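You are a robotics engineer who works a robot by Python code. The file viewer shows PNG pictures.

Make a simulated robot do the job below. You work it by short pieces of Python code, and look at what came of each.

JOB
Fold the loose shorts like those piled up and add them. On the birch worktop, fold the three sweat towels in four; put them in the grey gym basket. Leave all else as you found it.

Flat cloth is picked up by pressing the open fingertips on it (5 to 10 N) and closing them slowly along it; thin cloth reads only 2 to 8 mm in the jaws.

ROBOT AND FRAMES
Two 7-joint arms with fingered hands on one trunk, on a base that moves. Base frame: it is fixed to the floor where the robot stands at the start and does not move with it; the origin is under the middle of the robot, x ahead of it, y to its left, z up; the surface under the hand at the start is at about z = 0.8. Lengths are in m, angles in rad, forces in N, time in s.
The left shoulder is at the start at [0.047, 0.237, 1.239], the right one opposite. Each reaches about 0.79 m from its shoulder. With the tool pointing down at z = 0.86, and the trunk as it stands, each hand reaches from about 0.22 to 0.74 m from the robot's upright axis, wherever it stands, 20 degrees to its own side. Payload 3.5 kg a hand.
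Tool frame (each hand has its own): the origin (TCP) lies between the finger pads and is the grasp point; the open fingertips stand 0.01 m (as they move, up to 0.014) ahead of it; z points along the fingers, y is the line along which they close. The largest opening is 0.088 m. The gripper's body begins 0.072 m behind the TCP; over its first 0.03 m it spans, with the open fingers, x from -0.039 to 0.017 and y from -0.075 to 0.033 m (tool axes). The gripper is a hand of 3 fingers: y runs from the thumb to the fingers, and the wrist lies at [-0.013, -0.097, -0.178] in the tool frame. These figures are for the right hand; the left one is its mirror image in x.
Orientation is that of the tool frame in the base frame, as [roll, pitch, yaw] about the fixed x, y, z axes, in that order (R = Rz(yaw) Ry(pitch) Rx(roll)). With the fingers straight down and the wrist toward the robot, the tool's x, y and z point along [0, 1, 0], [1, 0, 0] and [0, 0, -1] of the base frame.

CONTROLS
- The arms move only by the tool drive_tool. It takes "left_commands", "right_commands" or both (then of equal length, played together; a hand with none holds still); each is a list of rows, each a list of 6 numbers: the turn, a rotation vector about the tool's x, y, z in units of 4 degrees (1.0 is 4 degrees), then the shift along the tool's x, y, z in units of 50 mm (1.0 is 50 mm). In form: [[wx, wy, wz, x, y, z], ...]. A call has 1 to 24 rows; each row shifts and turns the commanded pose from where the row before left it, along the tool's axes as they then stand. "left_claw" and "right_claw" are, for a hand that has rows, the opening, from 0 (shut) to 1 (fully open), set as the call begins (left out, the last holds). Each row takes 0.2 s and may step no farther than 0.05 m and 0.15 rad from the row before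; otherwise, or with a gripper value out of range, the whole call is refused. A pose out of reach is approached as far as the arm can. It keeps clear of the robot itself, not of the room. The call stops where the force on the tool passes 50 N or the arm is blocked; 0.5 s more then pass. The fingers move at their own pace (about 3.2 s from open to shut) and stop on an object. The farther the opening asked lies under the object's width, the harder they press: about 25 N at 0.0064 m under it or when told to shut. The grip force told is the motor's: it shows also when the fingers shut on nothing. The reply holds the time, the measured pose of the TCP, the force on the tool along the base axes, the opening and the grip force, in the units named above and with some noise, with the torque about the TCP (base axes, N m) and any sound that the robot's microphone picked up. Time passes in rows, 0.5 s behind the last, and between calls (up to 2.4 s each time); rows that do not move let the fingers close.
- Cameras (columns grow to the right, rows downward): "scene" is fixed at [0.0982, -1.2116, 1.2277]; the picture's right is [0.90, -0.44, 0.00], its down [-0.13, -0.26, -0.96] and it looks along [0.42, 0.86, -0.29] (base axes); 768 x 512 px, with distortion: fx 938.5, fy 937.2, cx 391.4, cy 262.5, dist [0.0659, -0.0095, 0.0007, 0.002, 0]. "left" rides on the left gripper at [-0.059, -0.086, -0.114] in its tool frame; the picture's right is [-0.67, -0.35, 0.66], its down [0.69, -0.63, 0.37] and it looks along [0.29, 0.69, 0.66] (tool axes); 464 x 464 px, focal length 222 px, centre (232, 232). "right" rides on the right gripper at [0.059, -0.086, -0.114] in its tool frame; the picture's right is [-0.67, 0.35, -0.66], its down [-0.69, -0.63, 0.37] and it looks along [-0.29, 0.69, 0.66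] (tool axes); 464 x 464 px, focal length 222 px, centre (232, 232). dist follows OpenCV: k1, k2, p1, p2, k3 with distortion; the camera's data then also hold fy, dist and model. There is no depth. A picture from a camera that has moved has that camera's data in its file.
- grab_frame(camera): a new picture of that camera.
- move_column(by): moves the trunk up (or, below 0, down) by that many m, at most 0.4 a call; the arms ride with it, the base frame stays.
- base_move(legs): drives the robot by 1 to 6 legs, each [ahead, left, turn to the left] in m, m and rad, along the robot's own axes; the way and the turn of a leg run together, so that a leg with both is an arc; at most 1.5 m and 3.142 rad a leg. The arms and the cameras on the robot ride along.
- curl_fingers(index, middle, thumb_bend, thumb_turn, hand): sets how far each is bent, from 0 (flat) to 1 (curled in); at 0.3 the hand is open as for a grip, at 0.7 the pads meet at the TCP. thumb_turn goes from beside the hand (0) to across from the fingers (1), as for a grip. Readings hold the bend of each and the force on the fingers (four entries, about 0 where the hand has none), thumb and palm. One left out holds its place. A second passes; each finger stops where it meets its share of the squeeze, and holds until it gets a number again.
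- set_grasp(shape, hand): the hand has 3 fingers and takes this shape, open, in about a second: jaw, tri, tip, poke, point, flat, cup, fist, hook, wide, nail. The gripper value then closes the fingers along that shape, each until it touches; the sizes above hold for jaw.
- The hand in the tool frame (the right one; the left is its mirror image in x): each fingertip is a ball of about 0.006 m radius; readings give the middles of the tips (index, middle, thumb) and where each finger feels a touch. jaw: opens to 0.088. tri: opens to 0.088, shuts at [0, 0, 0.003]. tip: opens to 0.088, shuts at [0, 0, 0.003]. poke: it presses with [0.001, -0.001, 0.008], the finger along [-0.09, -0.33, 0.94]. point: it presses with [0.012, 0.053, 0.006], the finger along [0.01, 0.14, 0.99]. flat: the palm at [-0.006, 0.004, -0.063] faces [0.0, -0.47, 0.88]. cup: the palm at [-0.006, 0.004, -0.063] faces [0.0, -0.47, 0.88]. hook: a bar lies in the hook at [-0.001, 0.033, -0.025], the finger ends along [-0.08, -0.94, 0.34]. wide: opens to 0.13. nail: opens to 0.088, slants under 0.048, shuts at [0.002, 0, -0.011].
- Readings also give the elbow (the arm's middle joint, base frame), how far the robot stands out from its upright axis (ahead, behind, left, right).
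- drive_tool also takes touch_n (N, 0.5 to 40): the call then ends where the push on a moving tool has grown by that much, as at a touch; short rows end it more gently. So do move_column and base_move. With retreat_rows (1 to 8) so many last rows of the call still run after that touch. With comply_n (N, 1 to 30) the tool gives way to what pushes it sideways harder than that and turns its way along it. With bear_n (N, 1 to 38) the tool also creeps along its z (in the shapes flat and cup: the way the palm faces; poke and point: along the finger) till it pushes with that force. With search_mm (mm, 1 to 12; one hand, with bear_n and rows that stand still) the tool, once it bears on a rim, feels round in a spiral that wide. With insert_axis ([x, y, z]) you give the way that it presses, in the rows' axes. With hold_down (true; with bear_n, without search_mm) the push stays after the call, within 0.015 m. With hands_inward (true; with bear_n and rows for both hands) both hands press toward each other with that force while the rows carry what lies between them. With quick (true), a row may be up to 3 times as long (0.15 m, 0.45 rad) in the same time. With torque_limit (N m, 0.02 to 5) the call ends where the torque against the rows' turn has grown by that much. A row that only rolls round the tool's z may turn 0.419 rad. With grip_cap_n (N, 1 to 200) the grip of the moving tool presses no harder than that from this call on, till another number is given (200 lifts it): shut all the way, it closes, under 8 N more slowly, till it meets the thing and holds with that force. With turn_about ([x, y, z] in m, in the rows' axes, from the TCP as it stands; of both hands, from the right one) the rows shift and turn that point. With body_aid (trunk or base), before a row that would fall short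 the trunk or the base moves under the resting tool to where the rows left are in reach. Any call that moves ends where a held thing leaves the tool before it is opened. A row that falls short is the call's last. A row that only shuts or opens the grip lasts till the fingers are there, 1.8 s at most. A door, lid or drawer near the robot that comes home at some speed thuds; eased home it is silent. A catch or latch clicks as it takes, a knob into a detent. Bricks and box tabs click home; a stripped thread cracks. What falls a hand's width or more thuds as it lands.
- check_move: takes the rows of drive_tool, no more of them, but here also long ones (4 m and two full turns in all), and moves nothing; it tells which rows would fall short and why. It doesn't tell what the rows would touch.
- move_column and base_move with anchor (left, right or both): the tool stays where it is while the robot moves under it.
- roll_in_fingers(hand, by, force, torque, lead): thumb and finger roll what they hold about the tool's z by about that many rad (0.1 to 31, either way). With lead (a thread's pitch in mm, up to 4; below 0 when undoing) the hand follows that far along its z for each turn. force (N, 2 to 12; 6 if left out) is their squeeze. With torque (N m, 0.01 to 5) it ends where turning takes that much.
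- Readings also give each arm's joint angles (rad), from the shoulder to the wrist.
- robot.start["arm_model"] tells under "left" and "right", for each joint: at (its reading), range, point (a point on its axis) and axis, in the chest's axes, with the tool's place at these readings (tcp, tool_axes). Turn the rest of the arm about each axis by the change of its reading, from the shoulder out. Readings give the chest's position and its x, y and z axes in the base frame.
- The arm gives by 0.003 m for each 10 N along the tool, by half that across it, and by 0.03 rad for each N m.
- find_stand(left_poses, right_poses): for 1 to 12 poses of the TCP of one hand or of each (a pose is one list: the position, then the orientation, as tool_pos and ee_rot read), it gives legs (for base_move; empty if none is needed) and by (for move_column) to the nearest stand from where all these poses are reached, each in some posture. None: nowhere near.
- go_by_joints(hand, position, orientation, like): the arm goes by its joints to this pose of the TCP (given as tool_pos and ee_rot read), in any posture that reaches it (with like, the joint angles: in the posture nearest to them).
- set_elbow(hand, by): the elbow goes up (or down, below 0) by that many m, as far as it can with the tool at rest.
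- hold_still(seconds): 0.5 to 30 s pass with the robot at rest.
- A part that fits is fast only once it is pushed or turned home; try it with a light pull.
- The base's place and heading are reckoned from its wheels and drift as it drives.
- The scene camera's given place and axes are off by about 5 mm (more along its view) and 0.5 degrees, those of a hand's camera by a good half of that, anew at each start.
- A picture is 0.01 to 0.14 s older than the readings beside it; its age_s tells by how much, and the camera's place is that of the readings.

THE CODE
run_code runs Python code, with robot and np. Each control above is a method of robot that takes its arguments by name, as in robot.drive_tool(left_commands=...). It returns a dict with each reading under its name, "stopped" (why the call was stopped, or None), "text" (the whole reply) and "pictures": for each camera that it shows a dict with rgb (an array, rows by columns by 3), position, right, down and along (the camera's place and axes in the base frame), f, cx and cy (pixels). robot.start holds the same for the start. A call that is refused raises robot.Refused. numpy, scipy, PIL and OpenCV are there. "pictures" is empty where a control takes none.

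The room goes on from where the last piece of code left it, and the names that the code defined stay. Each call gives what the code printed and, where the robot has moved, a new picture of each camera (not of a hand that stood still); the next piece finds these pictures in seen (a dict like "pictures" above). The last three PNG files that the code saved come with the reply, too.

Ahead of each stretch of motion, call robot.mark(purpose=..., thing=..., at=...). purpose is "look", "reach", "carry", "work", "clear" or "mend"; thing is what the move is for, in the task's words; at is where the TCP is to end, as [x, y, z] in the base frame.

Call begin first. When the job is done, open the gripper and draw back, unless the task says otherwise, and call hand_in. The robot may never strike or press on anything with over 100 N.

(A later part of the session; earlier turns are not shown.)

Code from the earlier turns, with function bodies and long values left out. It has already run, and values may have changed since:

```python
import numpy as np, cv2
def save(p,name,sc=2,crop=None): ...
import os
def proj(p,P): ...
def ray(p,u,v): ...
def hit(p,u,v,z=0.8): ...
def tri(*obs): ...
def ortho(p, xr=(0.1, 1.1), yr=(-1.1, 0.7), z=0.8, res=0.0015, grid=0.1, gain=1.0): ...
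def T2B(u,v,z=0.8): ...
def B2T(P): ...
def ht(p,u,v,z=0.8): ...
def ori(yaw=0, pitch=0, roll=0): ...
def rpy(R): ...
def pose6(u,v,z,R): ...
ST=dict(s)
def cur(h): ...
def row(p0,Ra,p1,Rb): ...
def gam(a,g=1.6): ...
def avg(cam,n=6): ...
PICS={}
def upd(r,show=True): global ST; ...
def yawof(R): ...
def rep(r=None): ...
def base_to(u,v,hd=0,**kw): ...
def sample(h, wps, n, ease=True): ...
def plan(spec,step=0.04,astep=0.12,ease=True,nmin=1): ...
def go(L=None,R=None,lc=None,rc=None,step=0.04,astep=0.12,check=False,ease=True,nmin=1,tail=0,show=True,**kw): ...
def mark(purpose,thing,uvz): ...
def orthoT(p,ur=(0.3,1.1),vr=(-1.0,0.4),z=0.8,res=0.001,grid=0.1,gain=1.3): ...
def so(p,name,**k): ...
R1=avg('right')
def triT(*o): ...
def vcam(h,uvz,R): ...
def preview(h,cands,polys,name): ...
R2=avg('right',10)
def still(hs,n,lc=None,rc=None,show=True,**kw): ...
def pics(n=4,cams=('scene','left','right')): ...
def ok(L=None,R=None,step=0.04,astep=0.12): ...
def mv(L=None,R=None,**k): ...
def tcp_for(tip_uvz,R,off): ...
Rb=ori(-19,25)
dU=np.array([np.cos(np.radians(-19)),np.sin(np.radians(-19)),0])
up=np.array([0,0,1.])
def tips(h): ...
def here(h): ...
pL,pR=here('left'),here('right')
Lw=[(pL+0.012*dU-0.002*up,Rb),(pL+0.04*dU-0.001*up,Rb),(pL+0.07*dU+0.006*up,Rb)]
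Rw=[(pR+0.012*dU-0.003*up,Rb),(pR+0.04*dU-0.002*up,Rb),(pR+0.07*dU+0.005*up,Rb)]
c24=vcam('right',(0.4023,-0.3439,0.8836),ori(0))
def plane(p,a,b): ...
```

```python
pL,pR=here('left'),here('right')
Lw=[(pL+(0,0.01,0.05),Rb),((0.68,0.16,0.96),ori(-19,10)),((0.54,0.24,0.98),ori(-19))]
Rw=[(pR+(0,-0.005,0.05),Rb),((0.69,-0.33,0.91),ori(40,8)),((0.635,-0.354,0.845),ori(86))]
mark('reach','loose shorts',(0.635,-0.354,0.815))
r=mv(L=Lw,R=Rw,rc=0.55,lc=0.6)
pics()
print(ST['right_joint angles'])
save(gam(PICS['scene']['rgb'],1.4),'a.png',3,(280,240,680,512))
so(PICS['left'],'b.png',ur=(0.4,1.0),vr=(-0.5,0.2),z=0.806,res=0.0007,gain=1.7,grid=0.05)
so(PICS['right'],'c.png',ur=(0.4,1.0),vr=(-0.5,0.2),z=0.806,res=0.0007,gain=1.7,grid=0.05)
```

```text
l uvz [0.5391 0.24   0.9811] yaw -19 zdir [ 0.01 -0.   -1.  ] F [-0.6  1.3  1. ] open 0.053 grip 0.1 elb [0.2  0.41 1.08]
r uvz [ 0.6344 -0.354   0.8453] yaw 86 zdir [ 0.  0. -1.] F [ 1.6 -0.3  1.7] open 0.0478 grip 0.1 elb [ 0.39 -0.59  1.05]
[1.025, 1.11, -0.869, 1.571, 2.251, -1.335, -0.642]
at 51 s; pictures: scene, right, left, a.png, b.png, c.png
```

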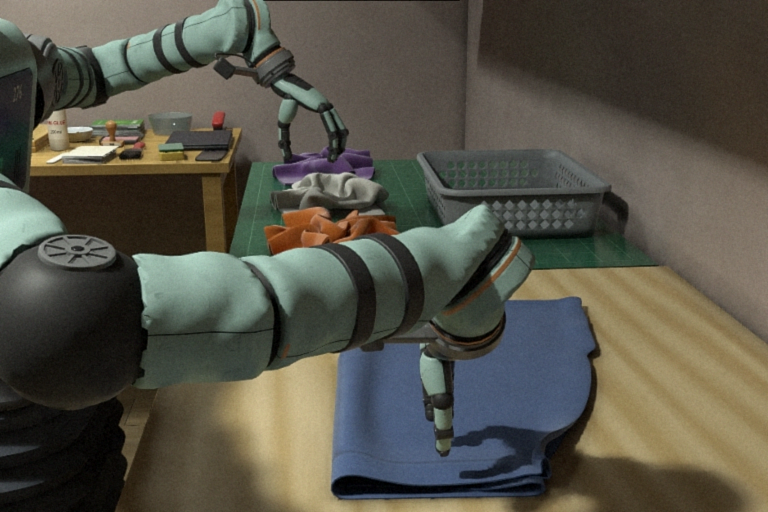

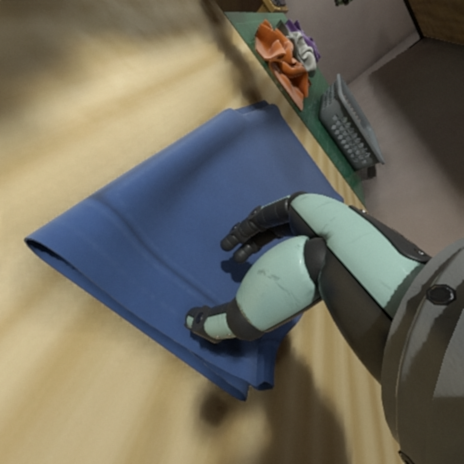

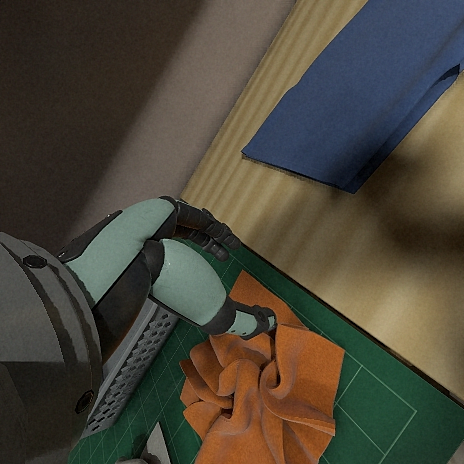

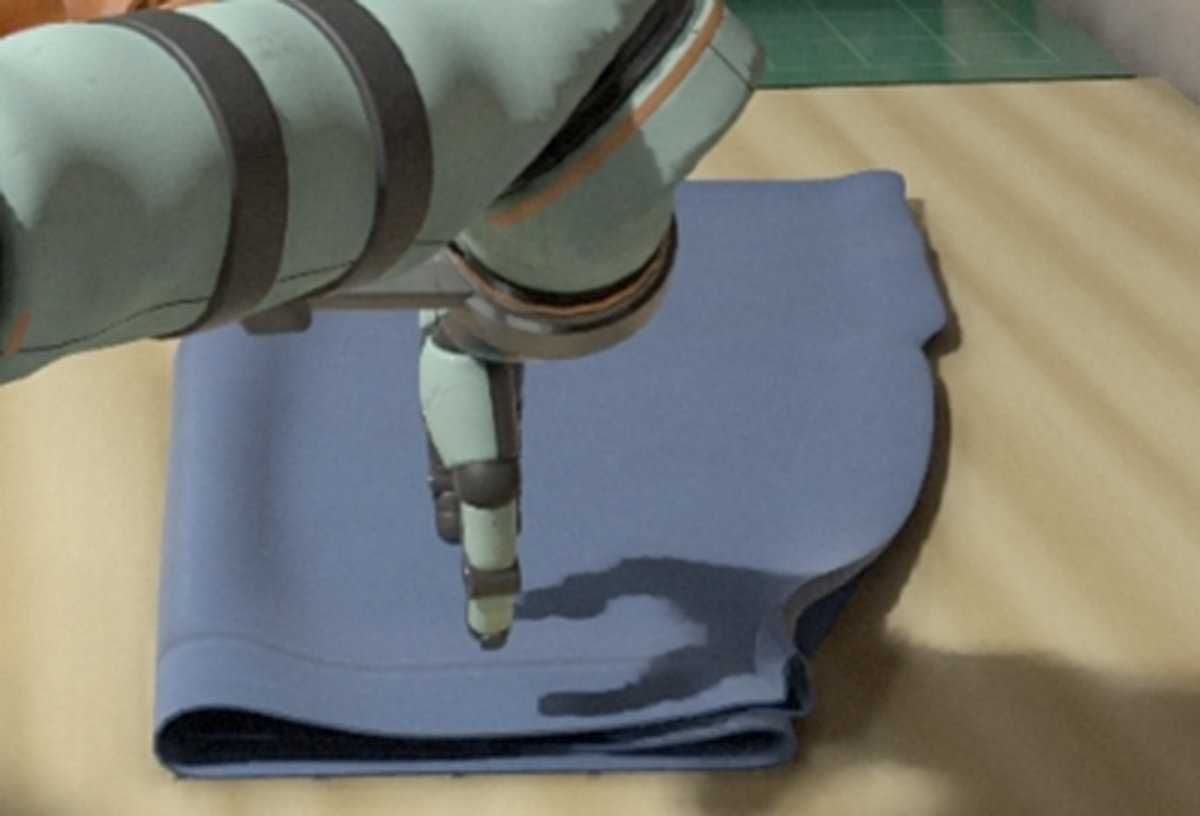

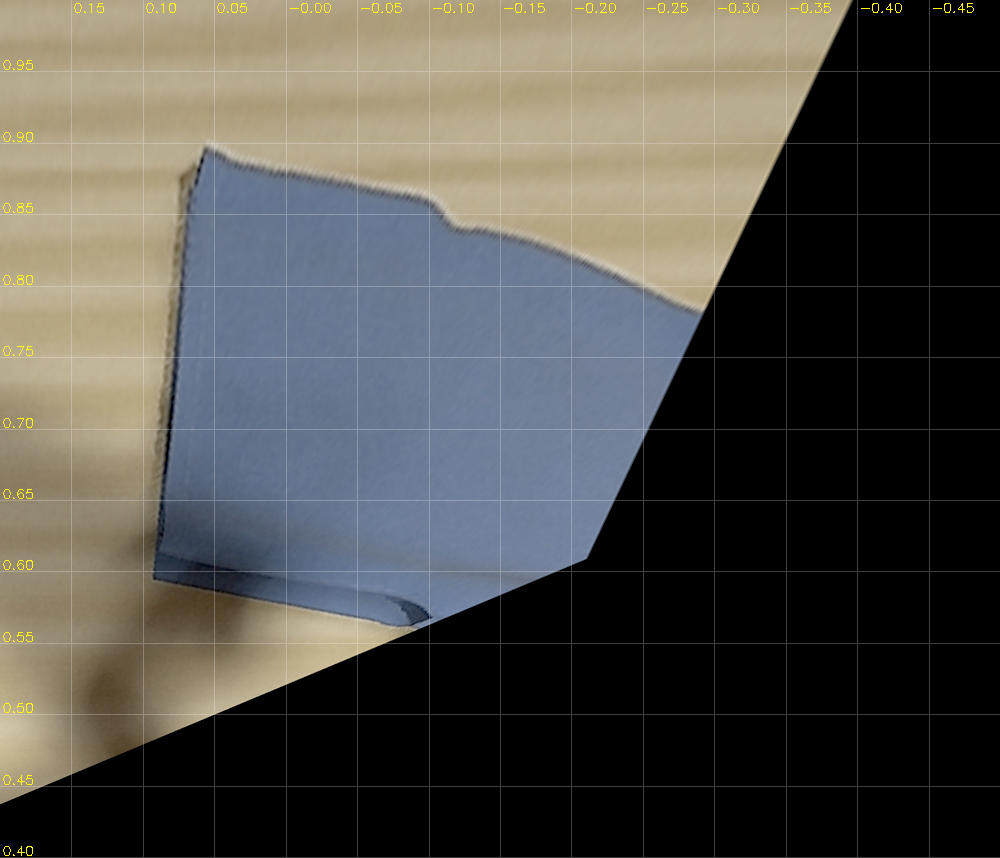

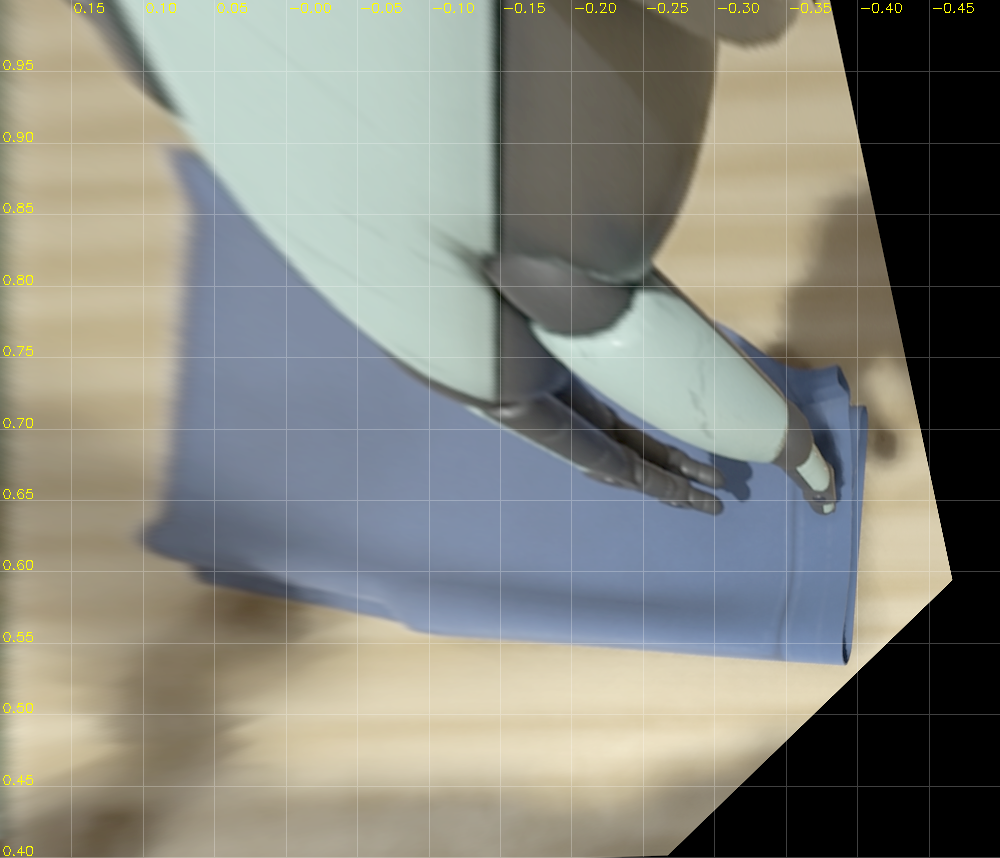

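```python
def pinch(zs,force=7,nb=2):
    a={}
    for h,z in zs.items():
        p=here(h); z3=z if np.ndim(z) else (p[0],p[1],z)
        a['L' if h=='left' else 'R']=[(z3,None)]
    go(**a,step=0.012,show=False)
    hs=tuple(zs)
    for i in range(4):
        f=[ST[h+'_contact_force'][2] for h in hs]; print('fz',f,[round(here(h)[2],4) for h in hs])
        if min(f)>4.5: break
        still(hs,nb+1,bear_n=force,show=False)
    r=still(hs,2,lc=0 if 'left' in hs else None,rc=0 if 'right' in hs else None,bear_n=force)
    print('t',ST['t'])
    if any(ST[h+'_finger_force']<15 for h in hs): r=still(hs,4,bear_n=force)
    return r
pinch({'right':(0.635,-0.354,0.813)})
pics()
save(gam(PICS['scene']['rgb'],1.5),'a.png',4,(300,340,600,512))
save(gam(PICS['right']['rgb'],1.6),'c.png',3,(20,160,320,440))
```

```text
fz [2.9] [np.float64(0.8139)]
fz [7.0] [np.float64(0.8132)]
l uvz [0.5392 0.2406 0.9808] yaw -19 zdir [ 0. -0. -1.] F [-0.6  1.4  1.1] open 0.053 grip 0.0 elb [0.2  0.41 1.08]
r uvz [ 0.6358 -0.3526  0.8143] yaw 86 zdir [ 0.    0.01 -1.  ] F [1.7 1.1 8.1] open 0.0091 grip 25.2 elb [ 0.39 -0.59  1.03]
t 55.8
at 56 s; pictures: scene, right, a.png, c.png
```

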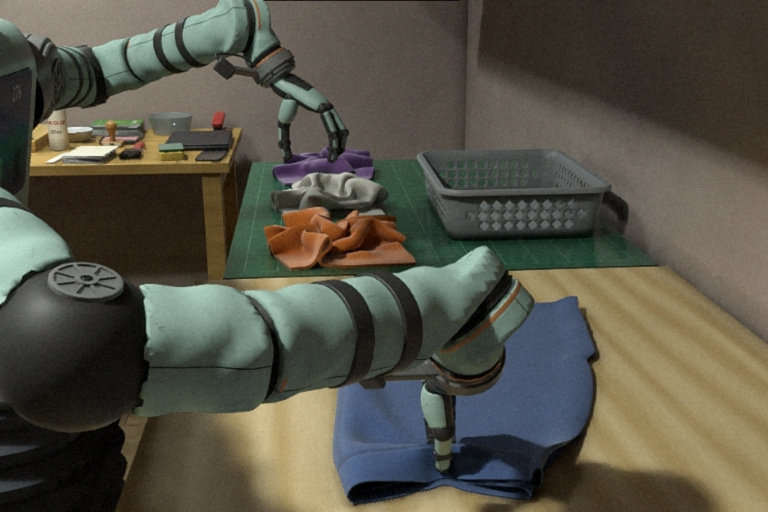

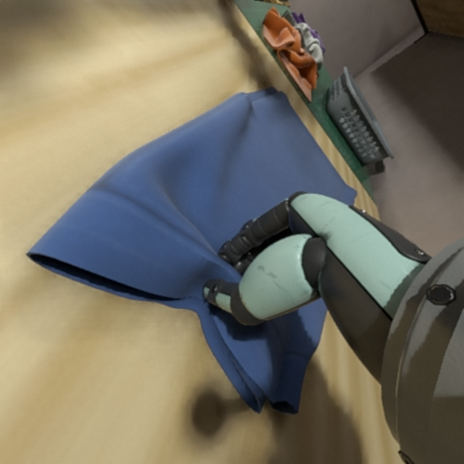

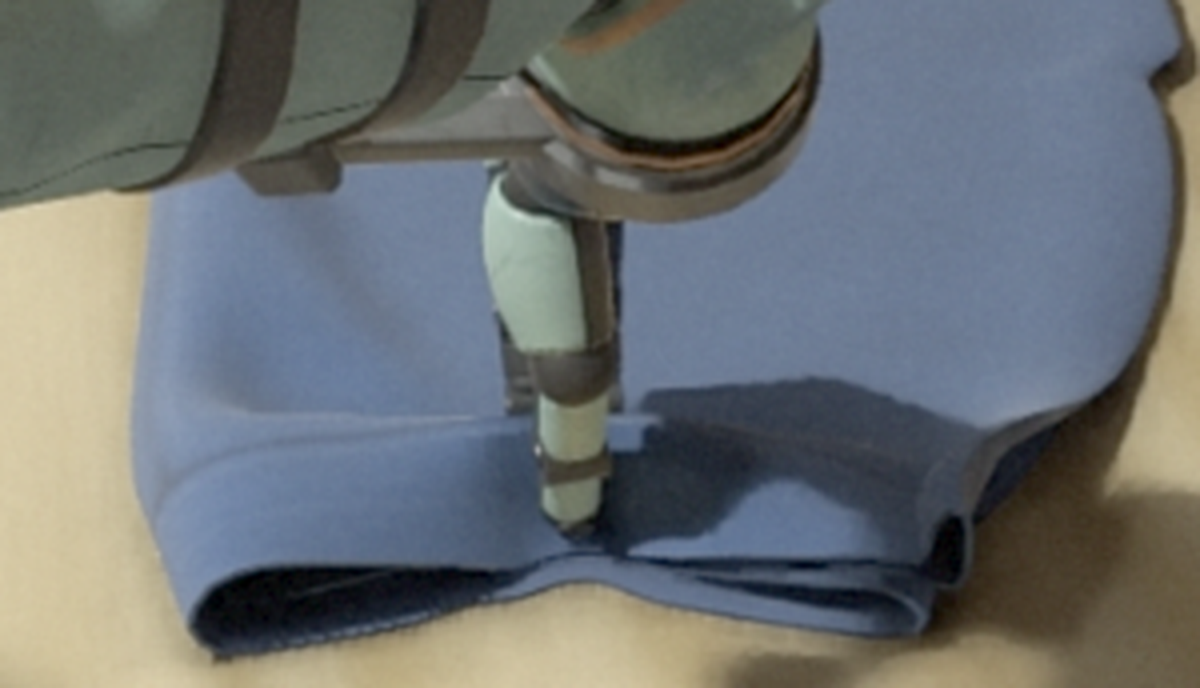

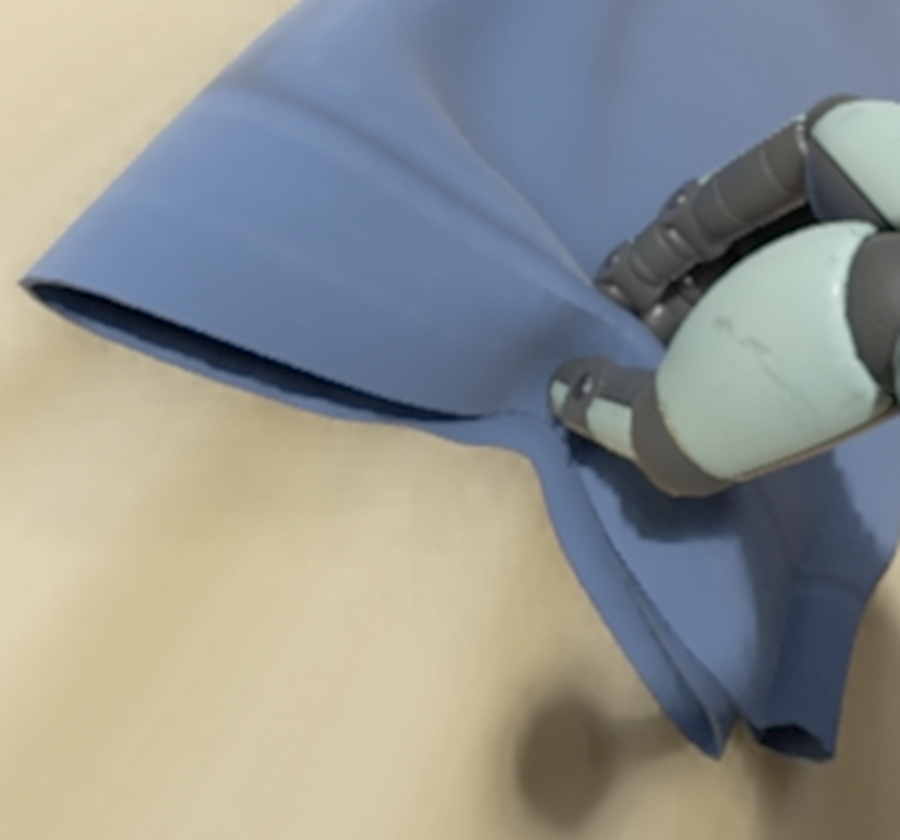

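```python
mark('work','loose shorts',(0.50,-0.435,0.90))
r=mv(R=[((0.625,-0.362,0.85),ori(85)),((0.56,-0.405,0.875),ori(75)),((0.50,-0.435,0.90),ori(64))],step=0.02)
pics()
save(gam(PICS['scene']['rgb'],1.5),'a.png',2.5,(150,240,700,512))
so(PICS['left'],'b.png',ur=(0.3,1.0),vr=(-0.6,0.2),z=0.806,res=0.0008,gain=1.7,grid=0.05)
so(PICS['right'],'c.png',ur=(0.3,1.0),vr=(-0.6,0.2),z=0.806,res=0.0008,gain=1.7,grid=0.05)
```

```text
l uvz [0.5394 0.2398 0.981 ] yaw -19 zdir [ 0. -0. -1.] F [1.  1.5 2.8] open 0.053 grip 0.1 elb [0.2  0.41 1.08]
r uvz [ 0.501  -0.436   0.8982] yaw 64 zdir [-0.   -0.01 -1.  ] F [ 1.1  0.2 -1.4] open 0.0 grip 24.7 elb [ 0.24 -0.66  1.18]
at 59 s; pictures: scene, right, a.png, b.png, c.png
```

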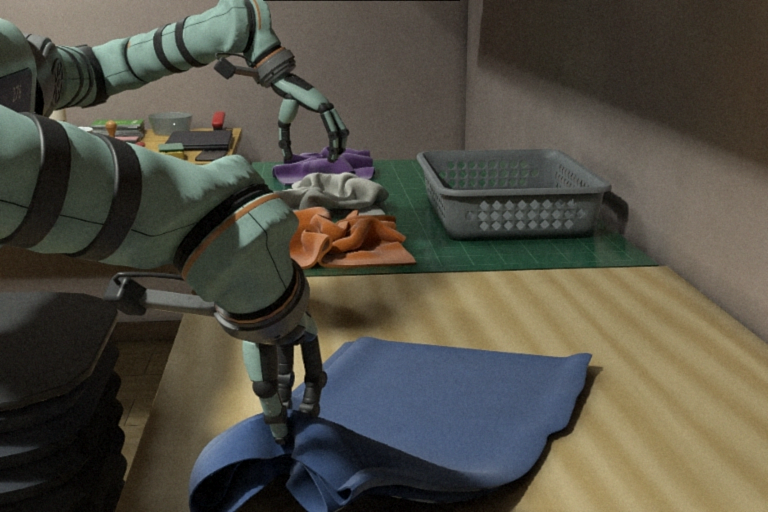

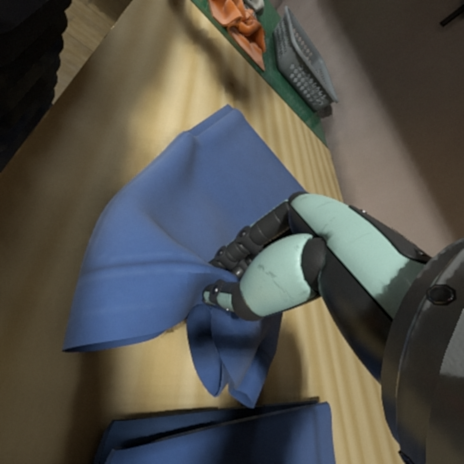

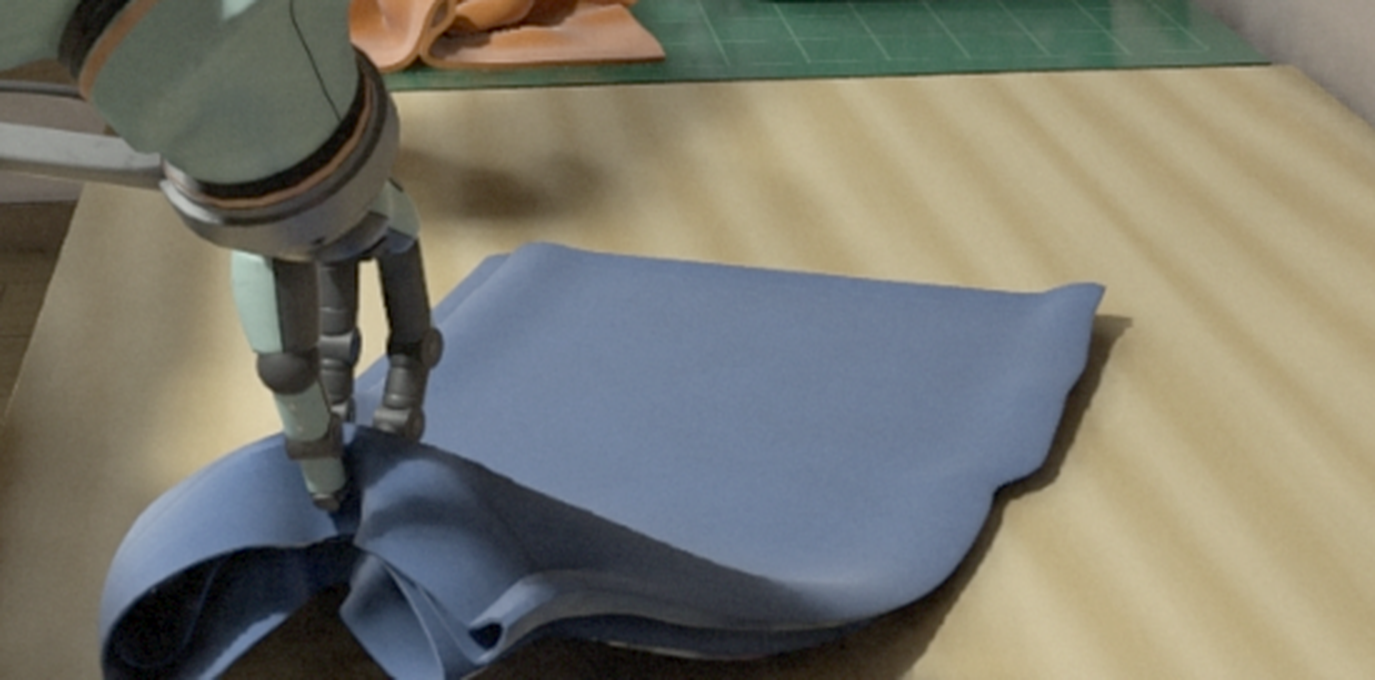

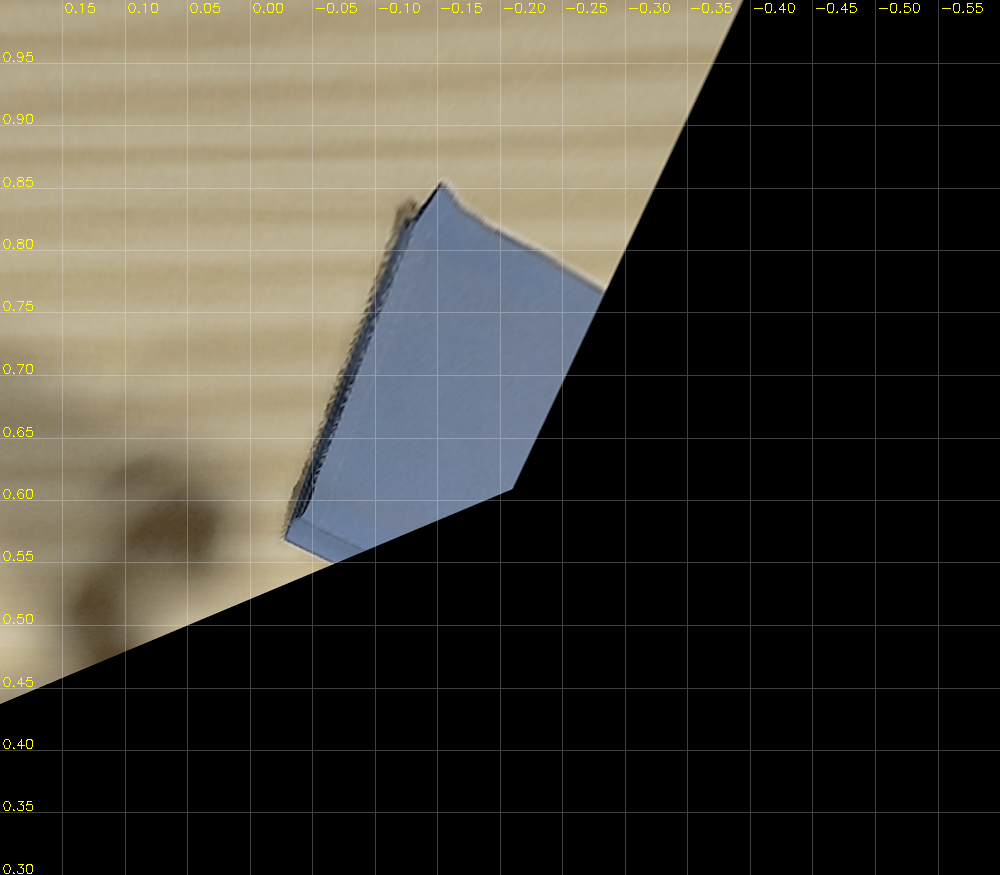

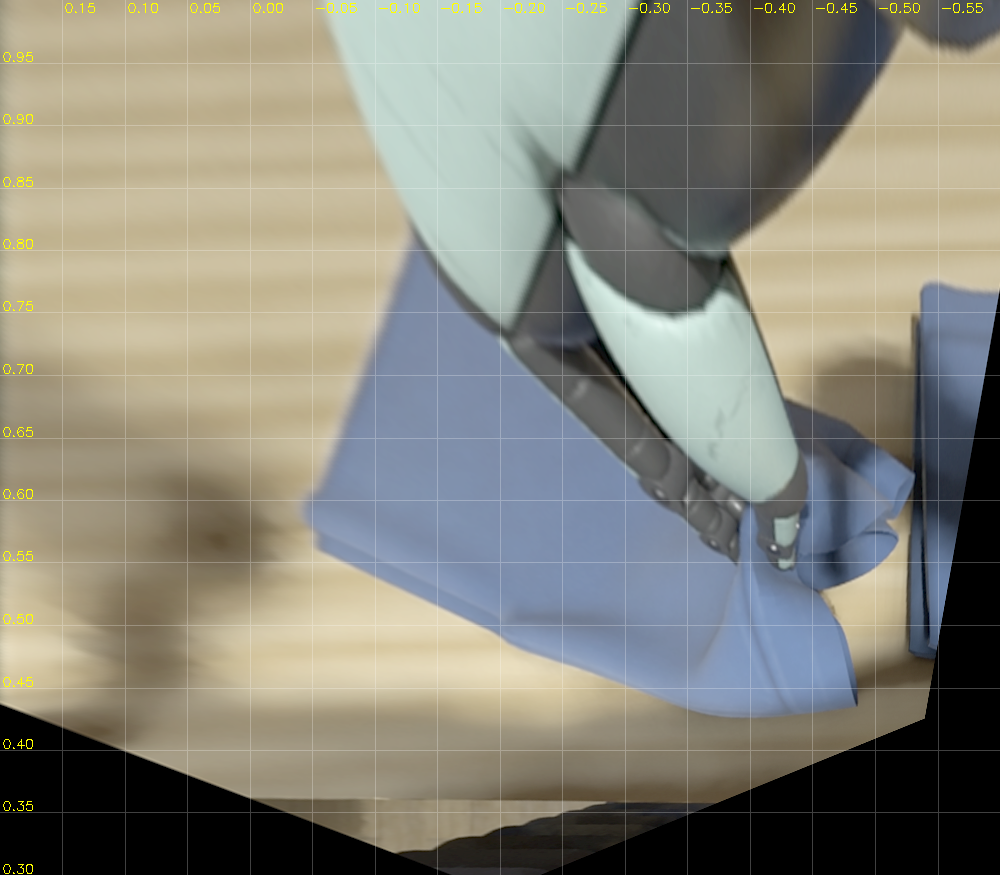

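```python
ax=np.array([np.cos(np.radians(68.5)),np.sin(np.radians(68.5)),0]); H0=np.array([0.642,-0.059,0])
def A(s_,z): return H0+s_*ax+z*up
print((here('right')-H0)@ax)
mark('work','loose shorts',A(-0.12,0.985))
r=mv(R=[(A(-0.33,0.965),ori(68,-5)),(A(-0.22,1.0),ori(68.5,-15)),(A(-0.12,0.975),ori(68.5,-25))],step=0.025)
pics()
save(gam(PICS['scene']['rgb'],1.5),'a.png',2.5,(200,150,700,512))
save(gam(PICS['left']['rgb'],1.8),'b.png',3,(200,0,464,264))
```

```text
-0.40245245088554576
l uvz [0.5394 0.2403 0.981 ] yaw -19 zdir [ 0. -0. -1.] F [1.5 0.3 2.1] open 0.053 grip 0.1 elb [0.2  0.41 1.08]
r uvz [ 0.5983 -0.1705  0.9759] yaw 69 zdir [-0.16 -0.39 -0.91] F [ 0.5 -1.1  0.3] open 0.0 grip 25.2 elb [ 0.49 -0.45  1.15]
at 63 s; pictures: scene, right, a.png, b.png
```

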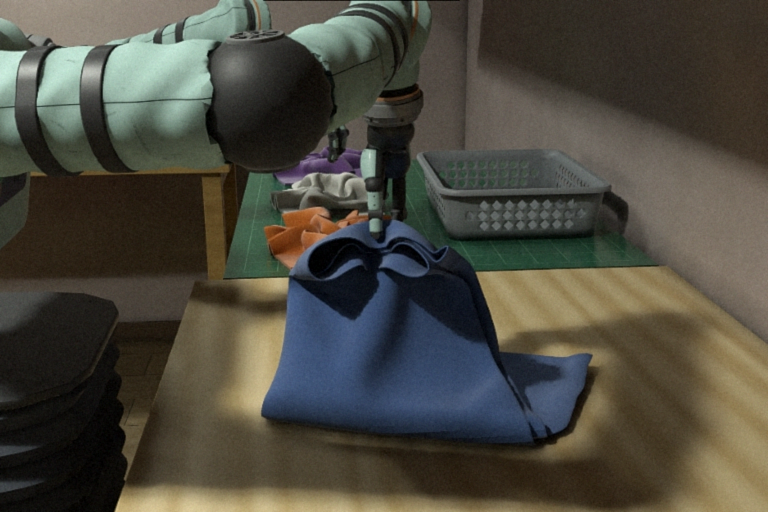

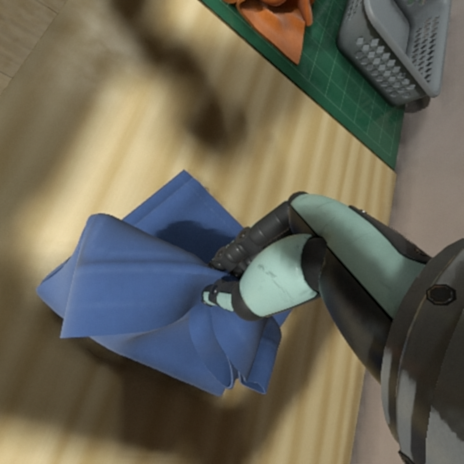

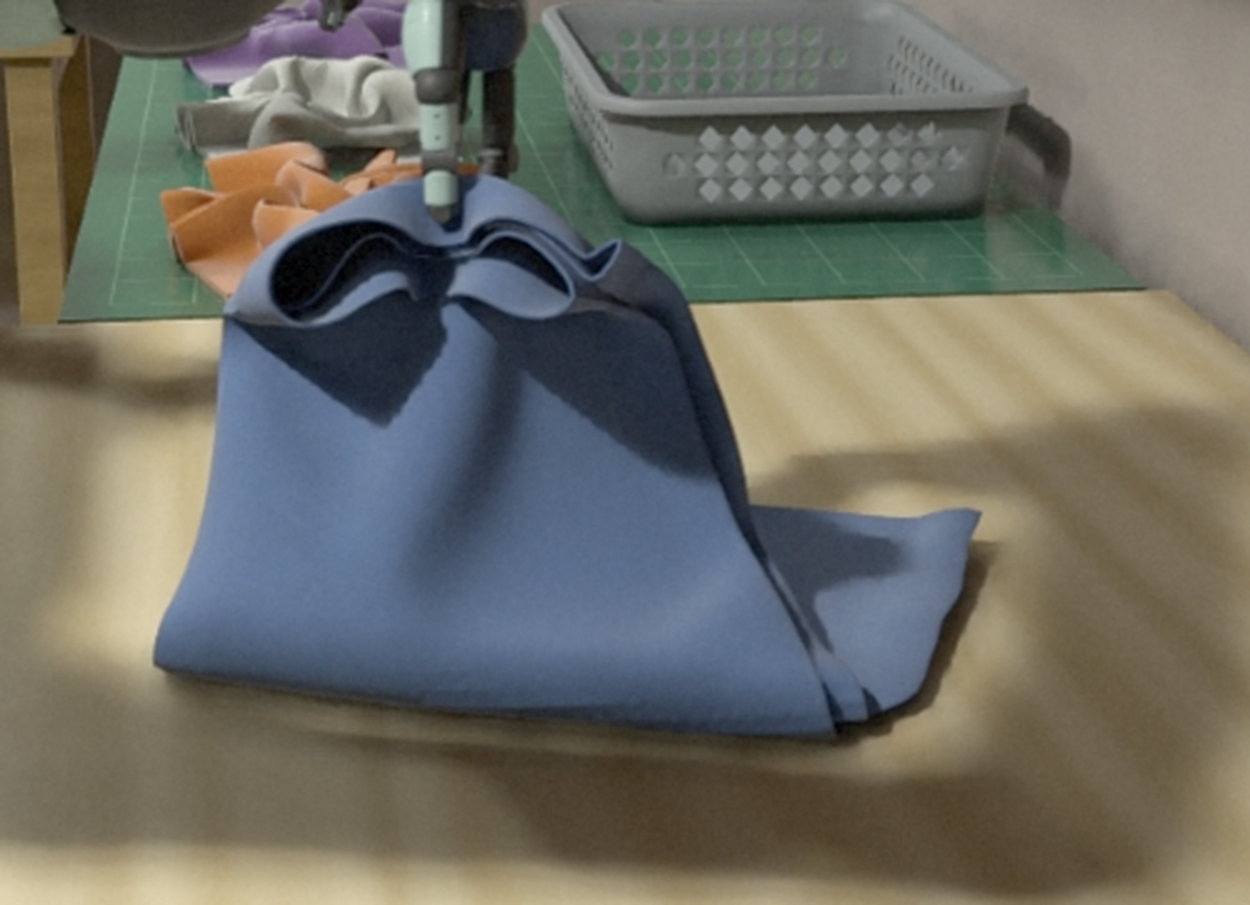

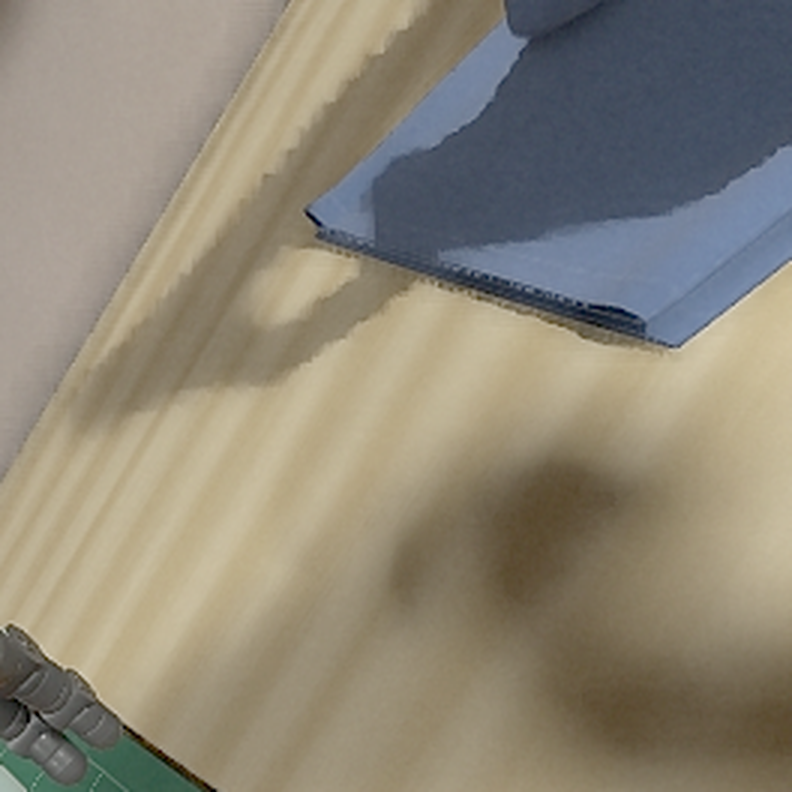

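```python
Sx=PICS['scene']
print('fold ends',ht(Sx,262,413,0.812),ht(Sx,535,440,0.81))
for pit in (-25,-35,-45,-60,-75):
  for s_,z in ((0.0,0.87),(-0.02,0.89)):
    print(pit,s_,ok(R=[(A(-0.06,0.935),ori(68.5,(pit-25)/2)),(A(s_,z),ori(68.5,pit))]))
```

```text
fold ends [ 0.466 -0.237  0.812] [ 0.725 -0.317  0.81 ]
-25 0.0 True
-25 -0.02 True
-35 0.0 True
-35 -0.02 True
CHECK: right hand would fall short: row 6 (row 6: the arm is stretched; short by 0.006 m and 0.017 rad; the last pose is in reach with the trunk moved by -0.15 m; with body_aid the robot looks for a place from which the rows are in reach)
-45 0.0 False
-45 -0.02 True
CHECK: right hand would fall short: row 6, 7 (row 6: the arm is stretched; short by 0.027 m and 0.087 rad; no clear posture reaches the last pose from here; it does with the base 0.071 m ahead and 0.071 to the left; it does with the tool turned by [0.157, -0.384, 0.314] rad about the base axes; with body_aid the robot looks for a place from which the rows are in reach)
-60 0.0 False
CHECK: right hand would fall short: row 6, 7 (row 6: the arm would meet the robot's body; short by 0.013 m and 0.07 rad; no clear posture reaches the last pose from here; it does with the base 0.1 m ahead and 0.0 to the left; it does with the tool turned by [0.401, -0.349, 0.0] rad about the base axes; with body_aid the robot looks for a place from which the rows are in reach)
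-60 -0.02 False
CHECK: right hand would fall short: row 6, 7, 8, 9 (row 6: the arm is stretched; short by 0.008 m and 0.035 rad; no clear posture reaches the last pose from here; it does with the base 0.071 m ahead and 0.071 to the left and the trunk moved by -0.15; with body_aid the robot looks for a place from which the rows are in reach)
-75 0.0 False
CHECK: right hand would fall short: row 6, 7, 8, 9 (row 6: the arm is stretched; short by 0.004 m and 0.035 rad; no clear posture reaches the last pose from here; it does with the base 0.071 m ahead and 0.071 to the left and the trunk moved by -0.15; with body_aid the robot looks for a place from which the rows are in reach)
-75 -0.02 False
at 63 s; pictures: scene
```

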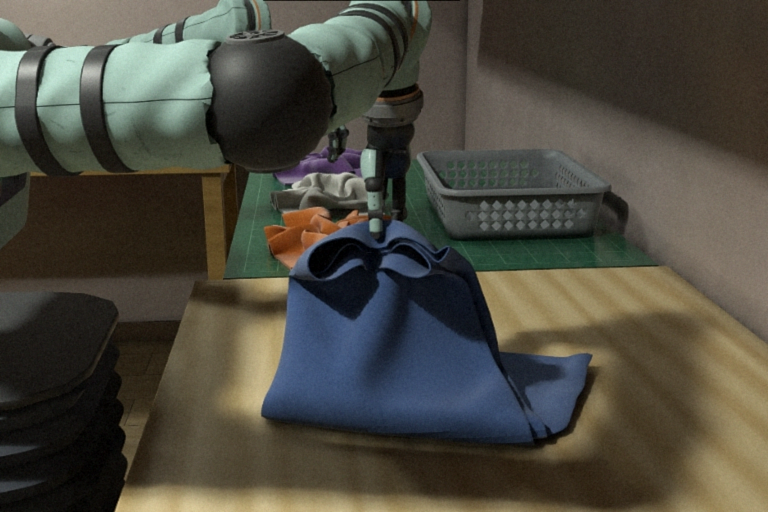

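```python
mark('work','loose shorts',A(-0.01,0.865))
r=mv(R=[(A(-0.055,0.93),ori(68.5,-33)),(A(-0.012,0.865),ori(68.5,-41))],step=0.02)
pics()
save(gam(PICS['scene']['rgb'],1.5),'a.png',3,(220,220,640,480))
save(gam(PICS['left']['rgb'],1.8),'b.png',4,(250,0,464,200))
```

```text
l uvz [0.5394 0.2404 0.9809] yaw -19 zdir [ 0. -0. -1.] F [2.  0.1 2. ] open 0.053 grip 0.1 elb [0.2  0.41 1.08]
r uvz [ 0.6385 -0.0704  0.8643] yaw 68 zdir [-0.24 -0.61 -0.75] F [ 0.8 -1.5  0.3] open 0.0 grip 24.9 elb [ 0.48 -0.26  1.1 ]
at 66 s; pictures: scene, right, a.png, b.png
```

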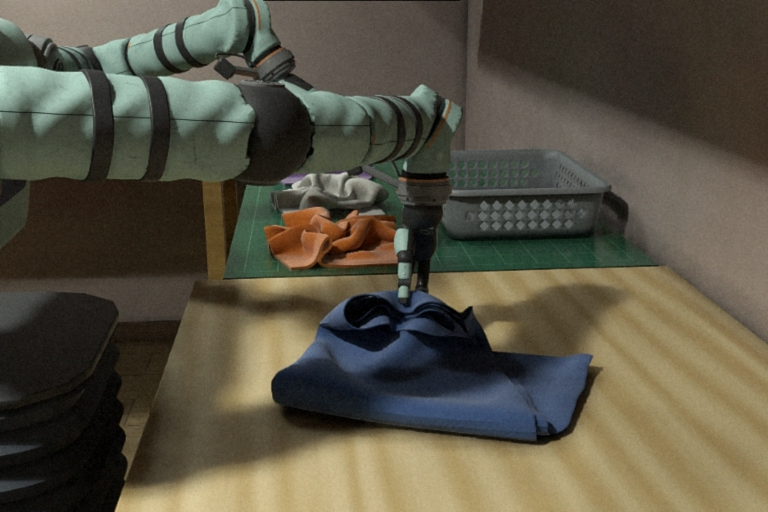

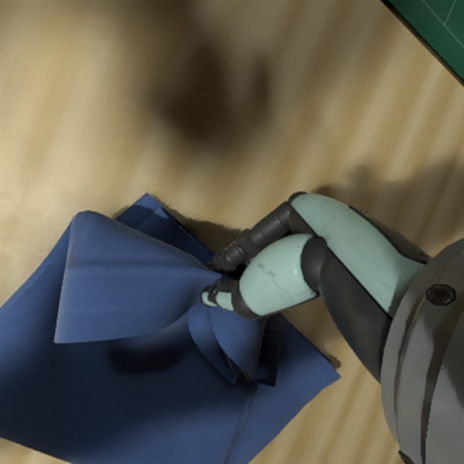

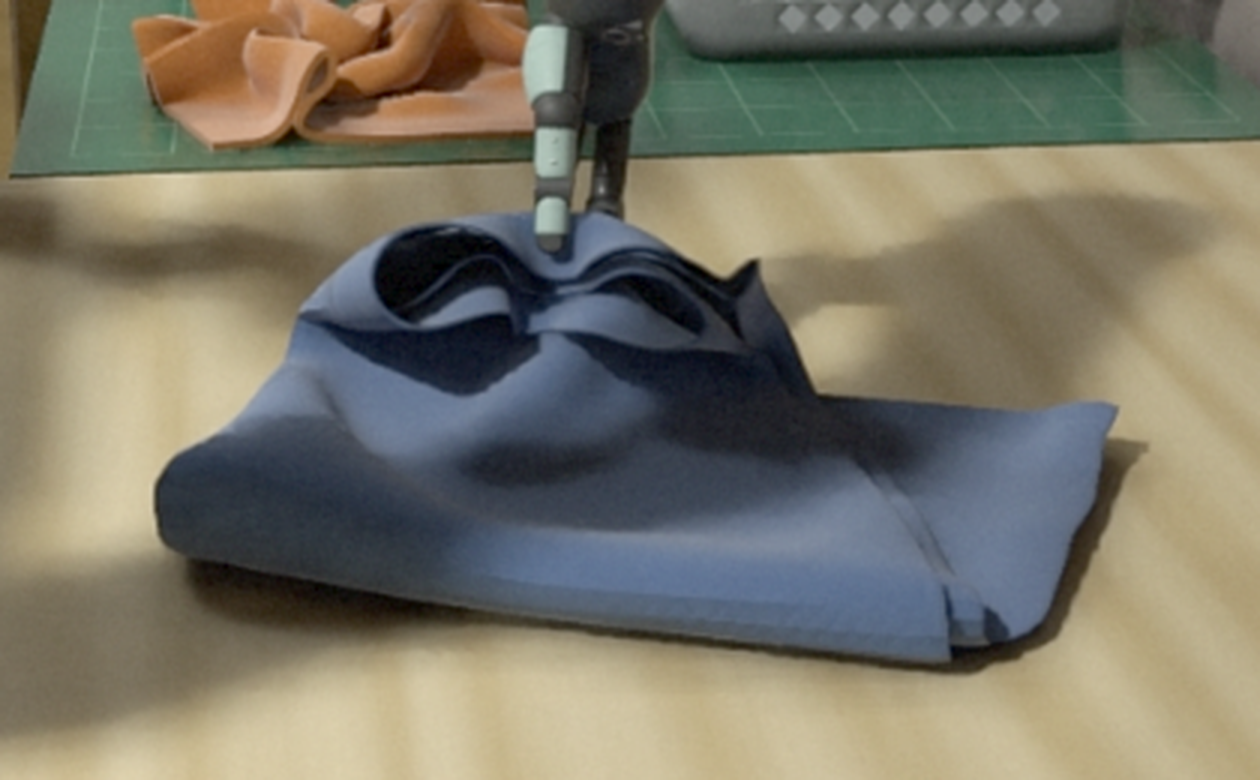

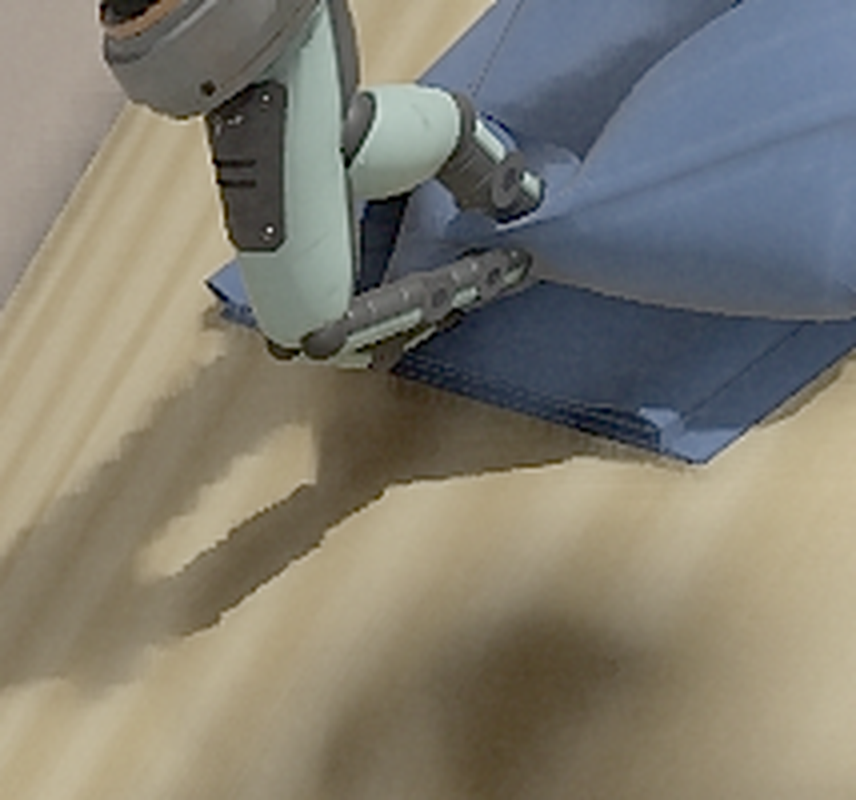

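```python
Sx=PICS['scene']
for q,z in (((272,390),0.82),((535,430),0.812)):
    P=ht(Sx,*q,z); print(P,(P-H0)@ax)
mark('clear','loose shorts',A(0.04,0.93))
r=mv(R=[(A(-0.006,0.862),ori(68.5,-39)),(A(0.004,0.864),ori(68.5,-36)),(A(0.025,0.885),ori(68,-25)),(A(0.035,0.95),ori(66,-10))],step=0.008,astep=0.04,rc=0.6)
pics()
save(gam(PICS['scene']['rgb'],1.5),'a.png',3,(220,220,640,480))
save(gam(PICS['left']['rgb'],1.8),'b.png',4,(250,0,464,200))
```

```text
[ 0.476 -0.2    0.82 ] -0.19202808072169886
[ 0.729 -0.301  0.812] -0.19327544472663608
l uvz [0.5394 0.2406 0.9808] yaw -19 zdir [ 0. -0. -1.] F [2.1 0.2 2. ] open 0.053 grip 0.1 elb [0.2  0.41 1.08]
r uvz [ 0.6532 -0.0271  0.9497] yaw 66 zdir [-0.07 -0.16 -0.98] F [ 1.4 -0.8  1. ] open 0.0535 grip 0.1 elb [ 0.5  -0.35  1.11]
at 70 s; pictures: scene, right, a.png, b.png
```

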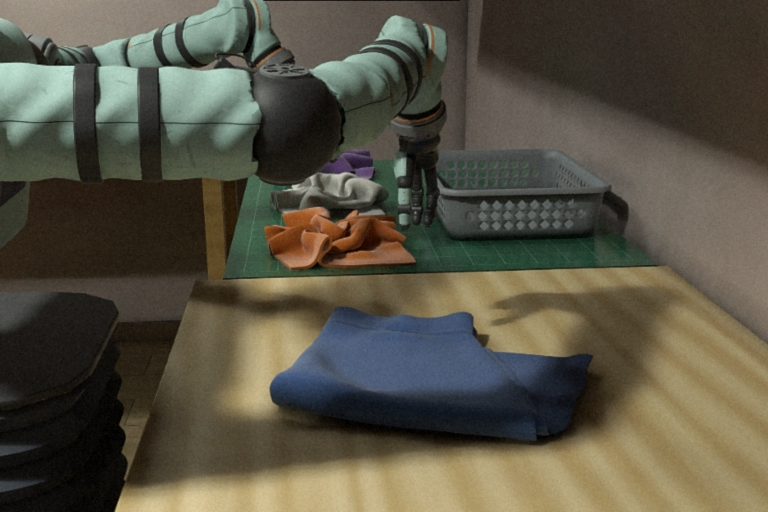

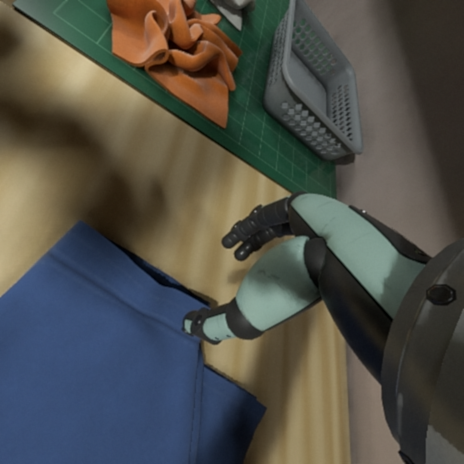

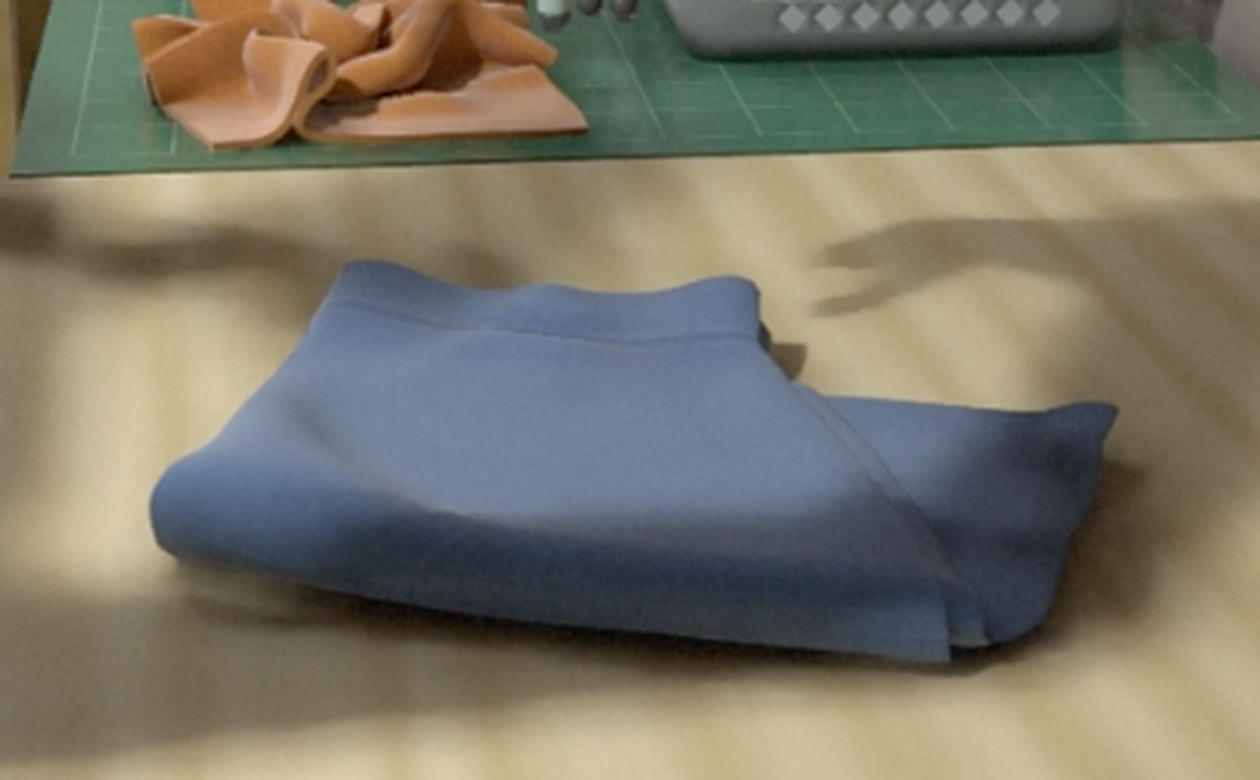

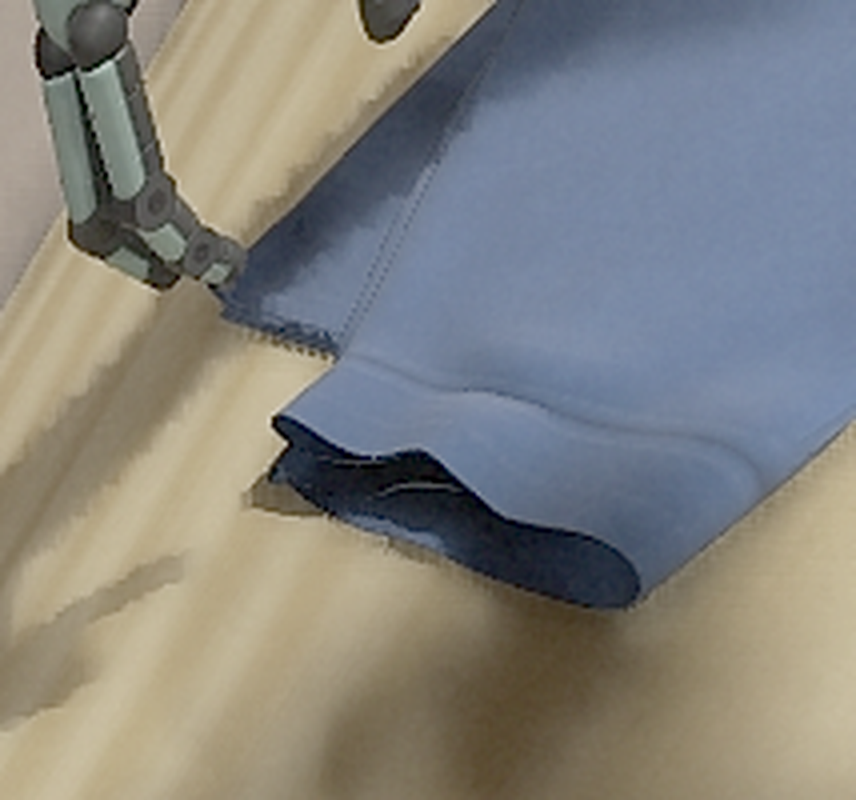

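```python
so(PICS['scene'],'a.png',ur=(0.4,0.95),vr=(-0.4,0.15),z=0.812,res=0.0007,gain=1.7,grid=0.05)
so(PICS['right'],'b.png',ur=(0.4,0.95),vr=(-0.4,0.15),z=0.812,res=0.0007,gain=1.7,grid=0.05)
so(PICS['left'],'c.png',ur=(0.4,0.95),vr=(-0.4,0.15),z=0.812,res=0.0007,gain=1.7,grid=0.05)
```

```text
at 70 s; pictures: a.png, b.png, c.png
```

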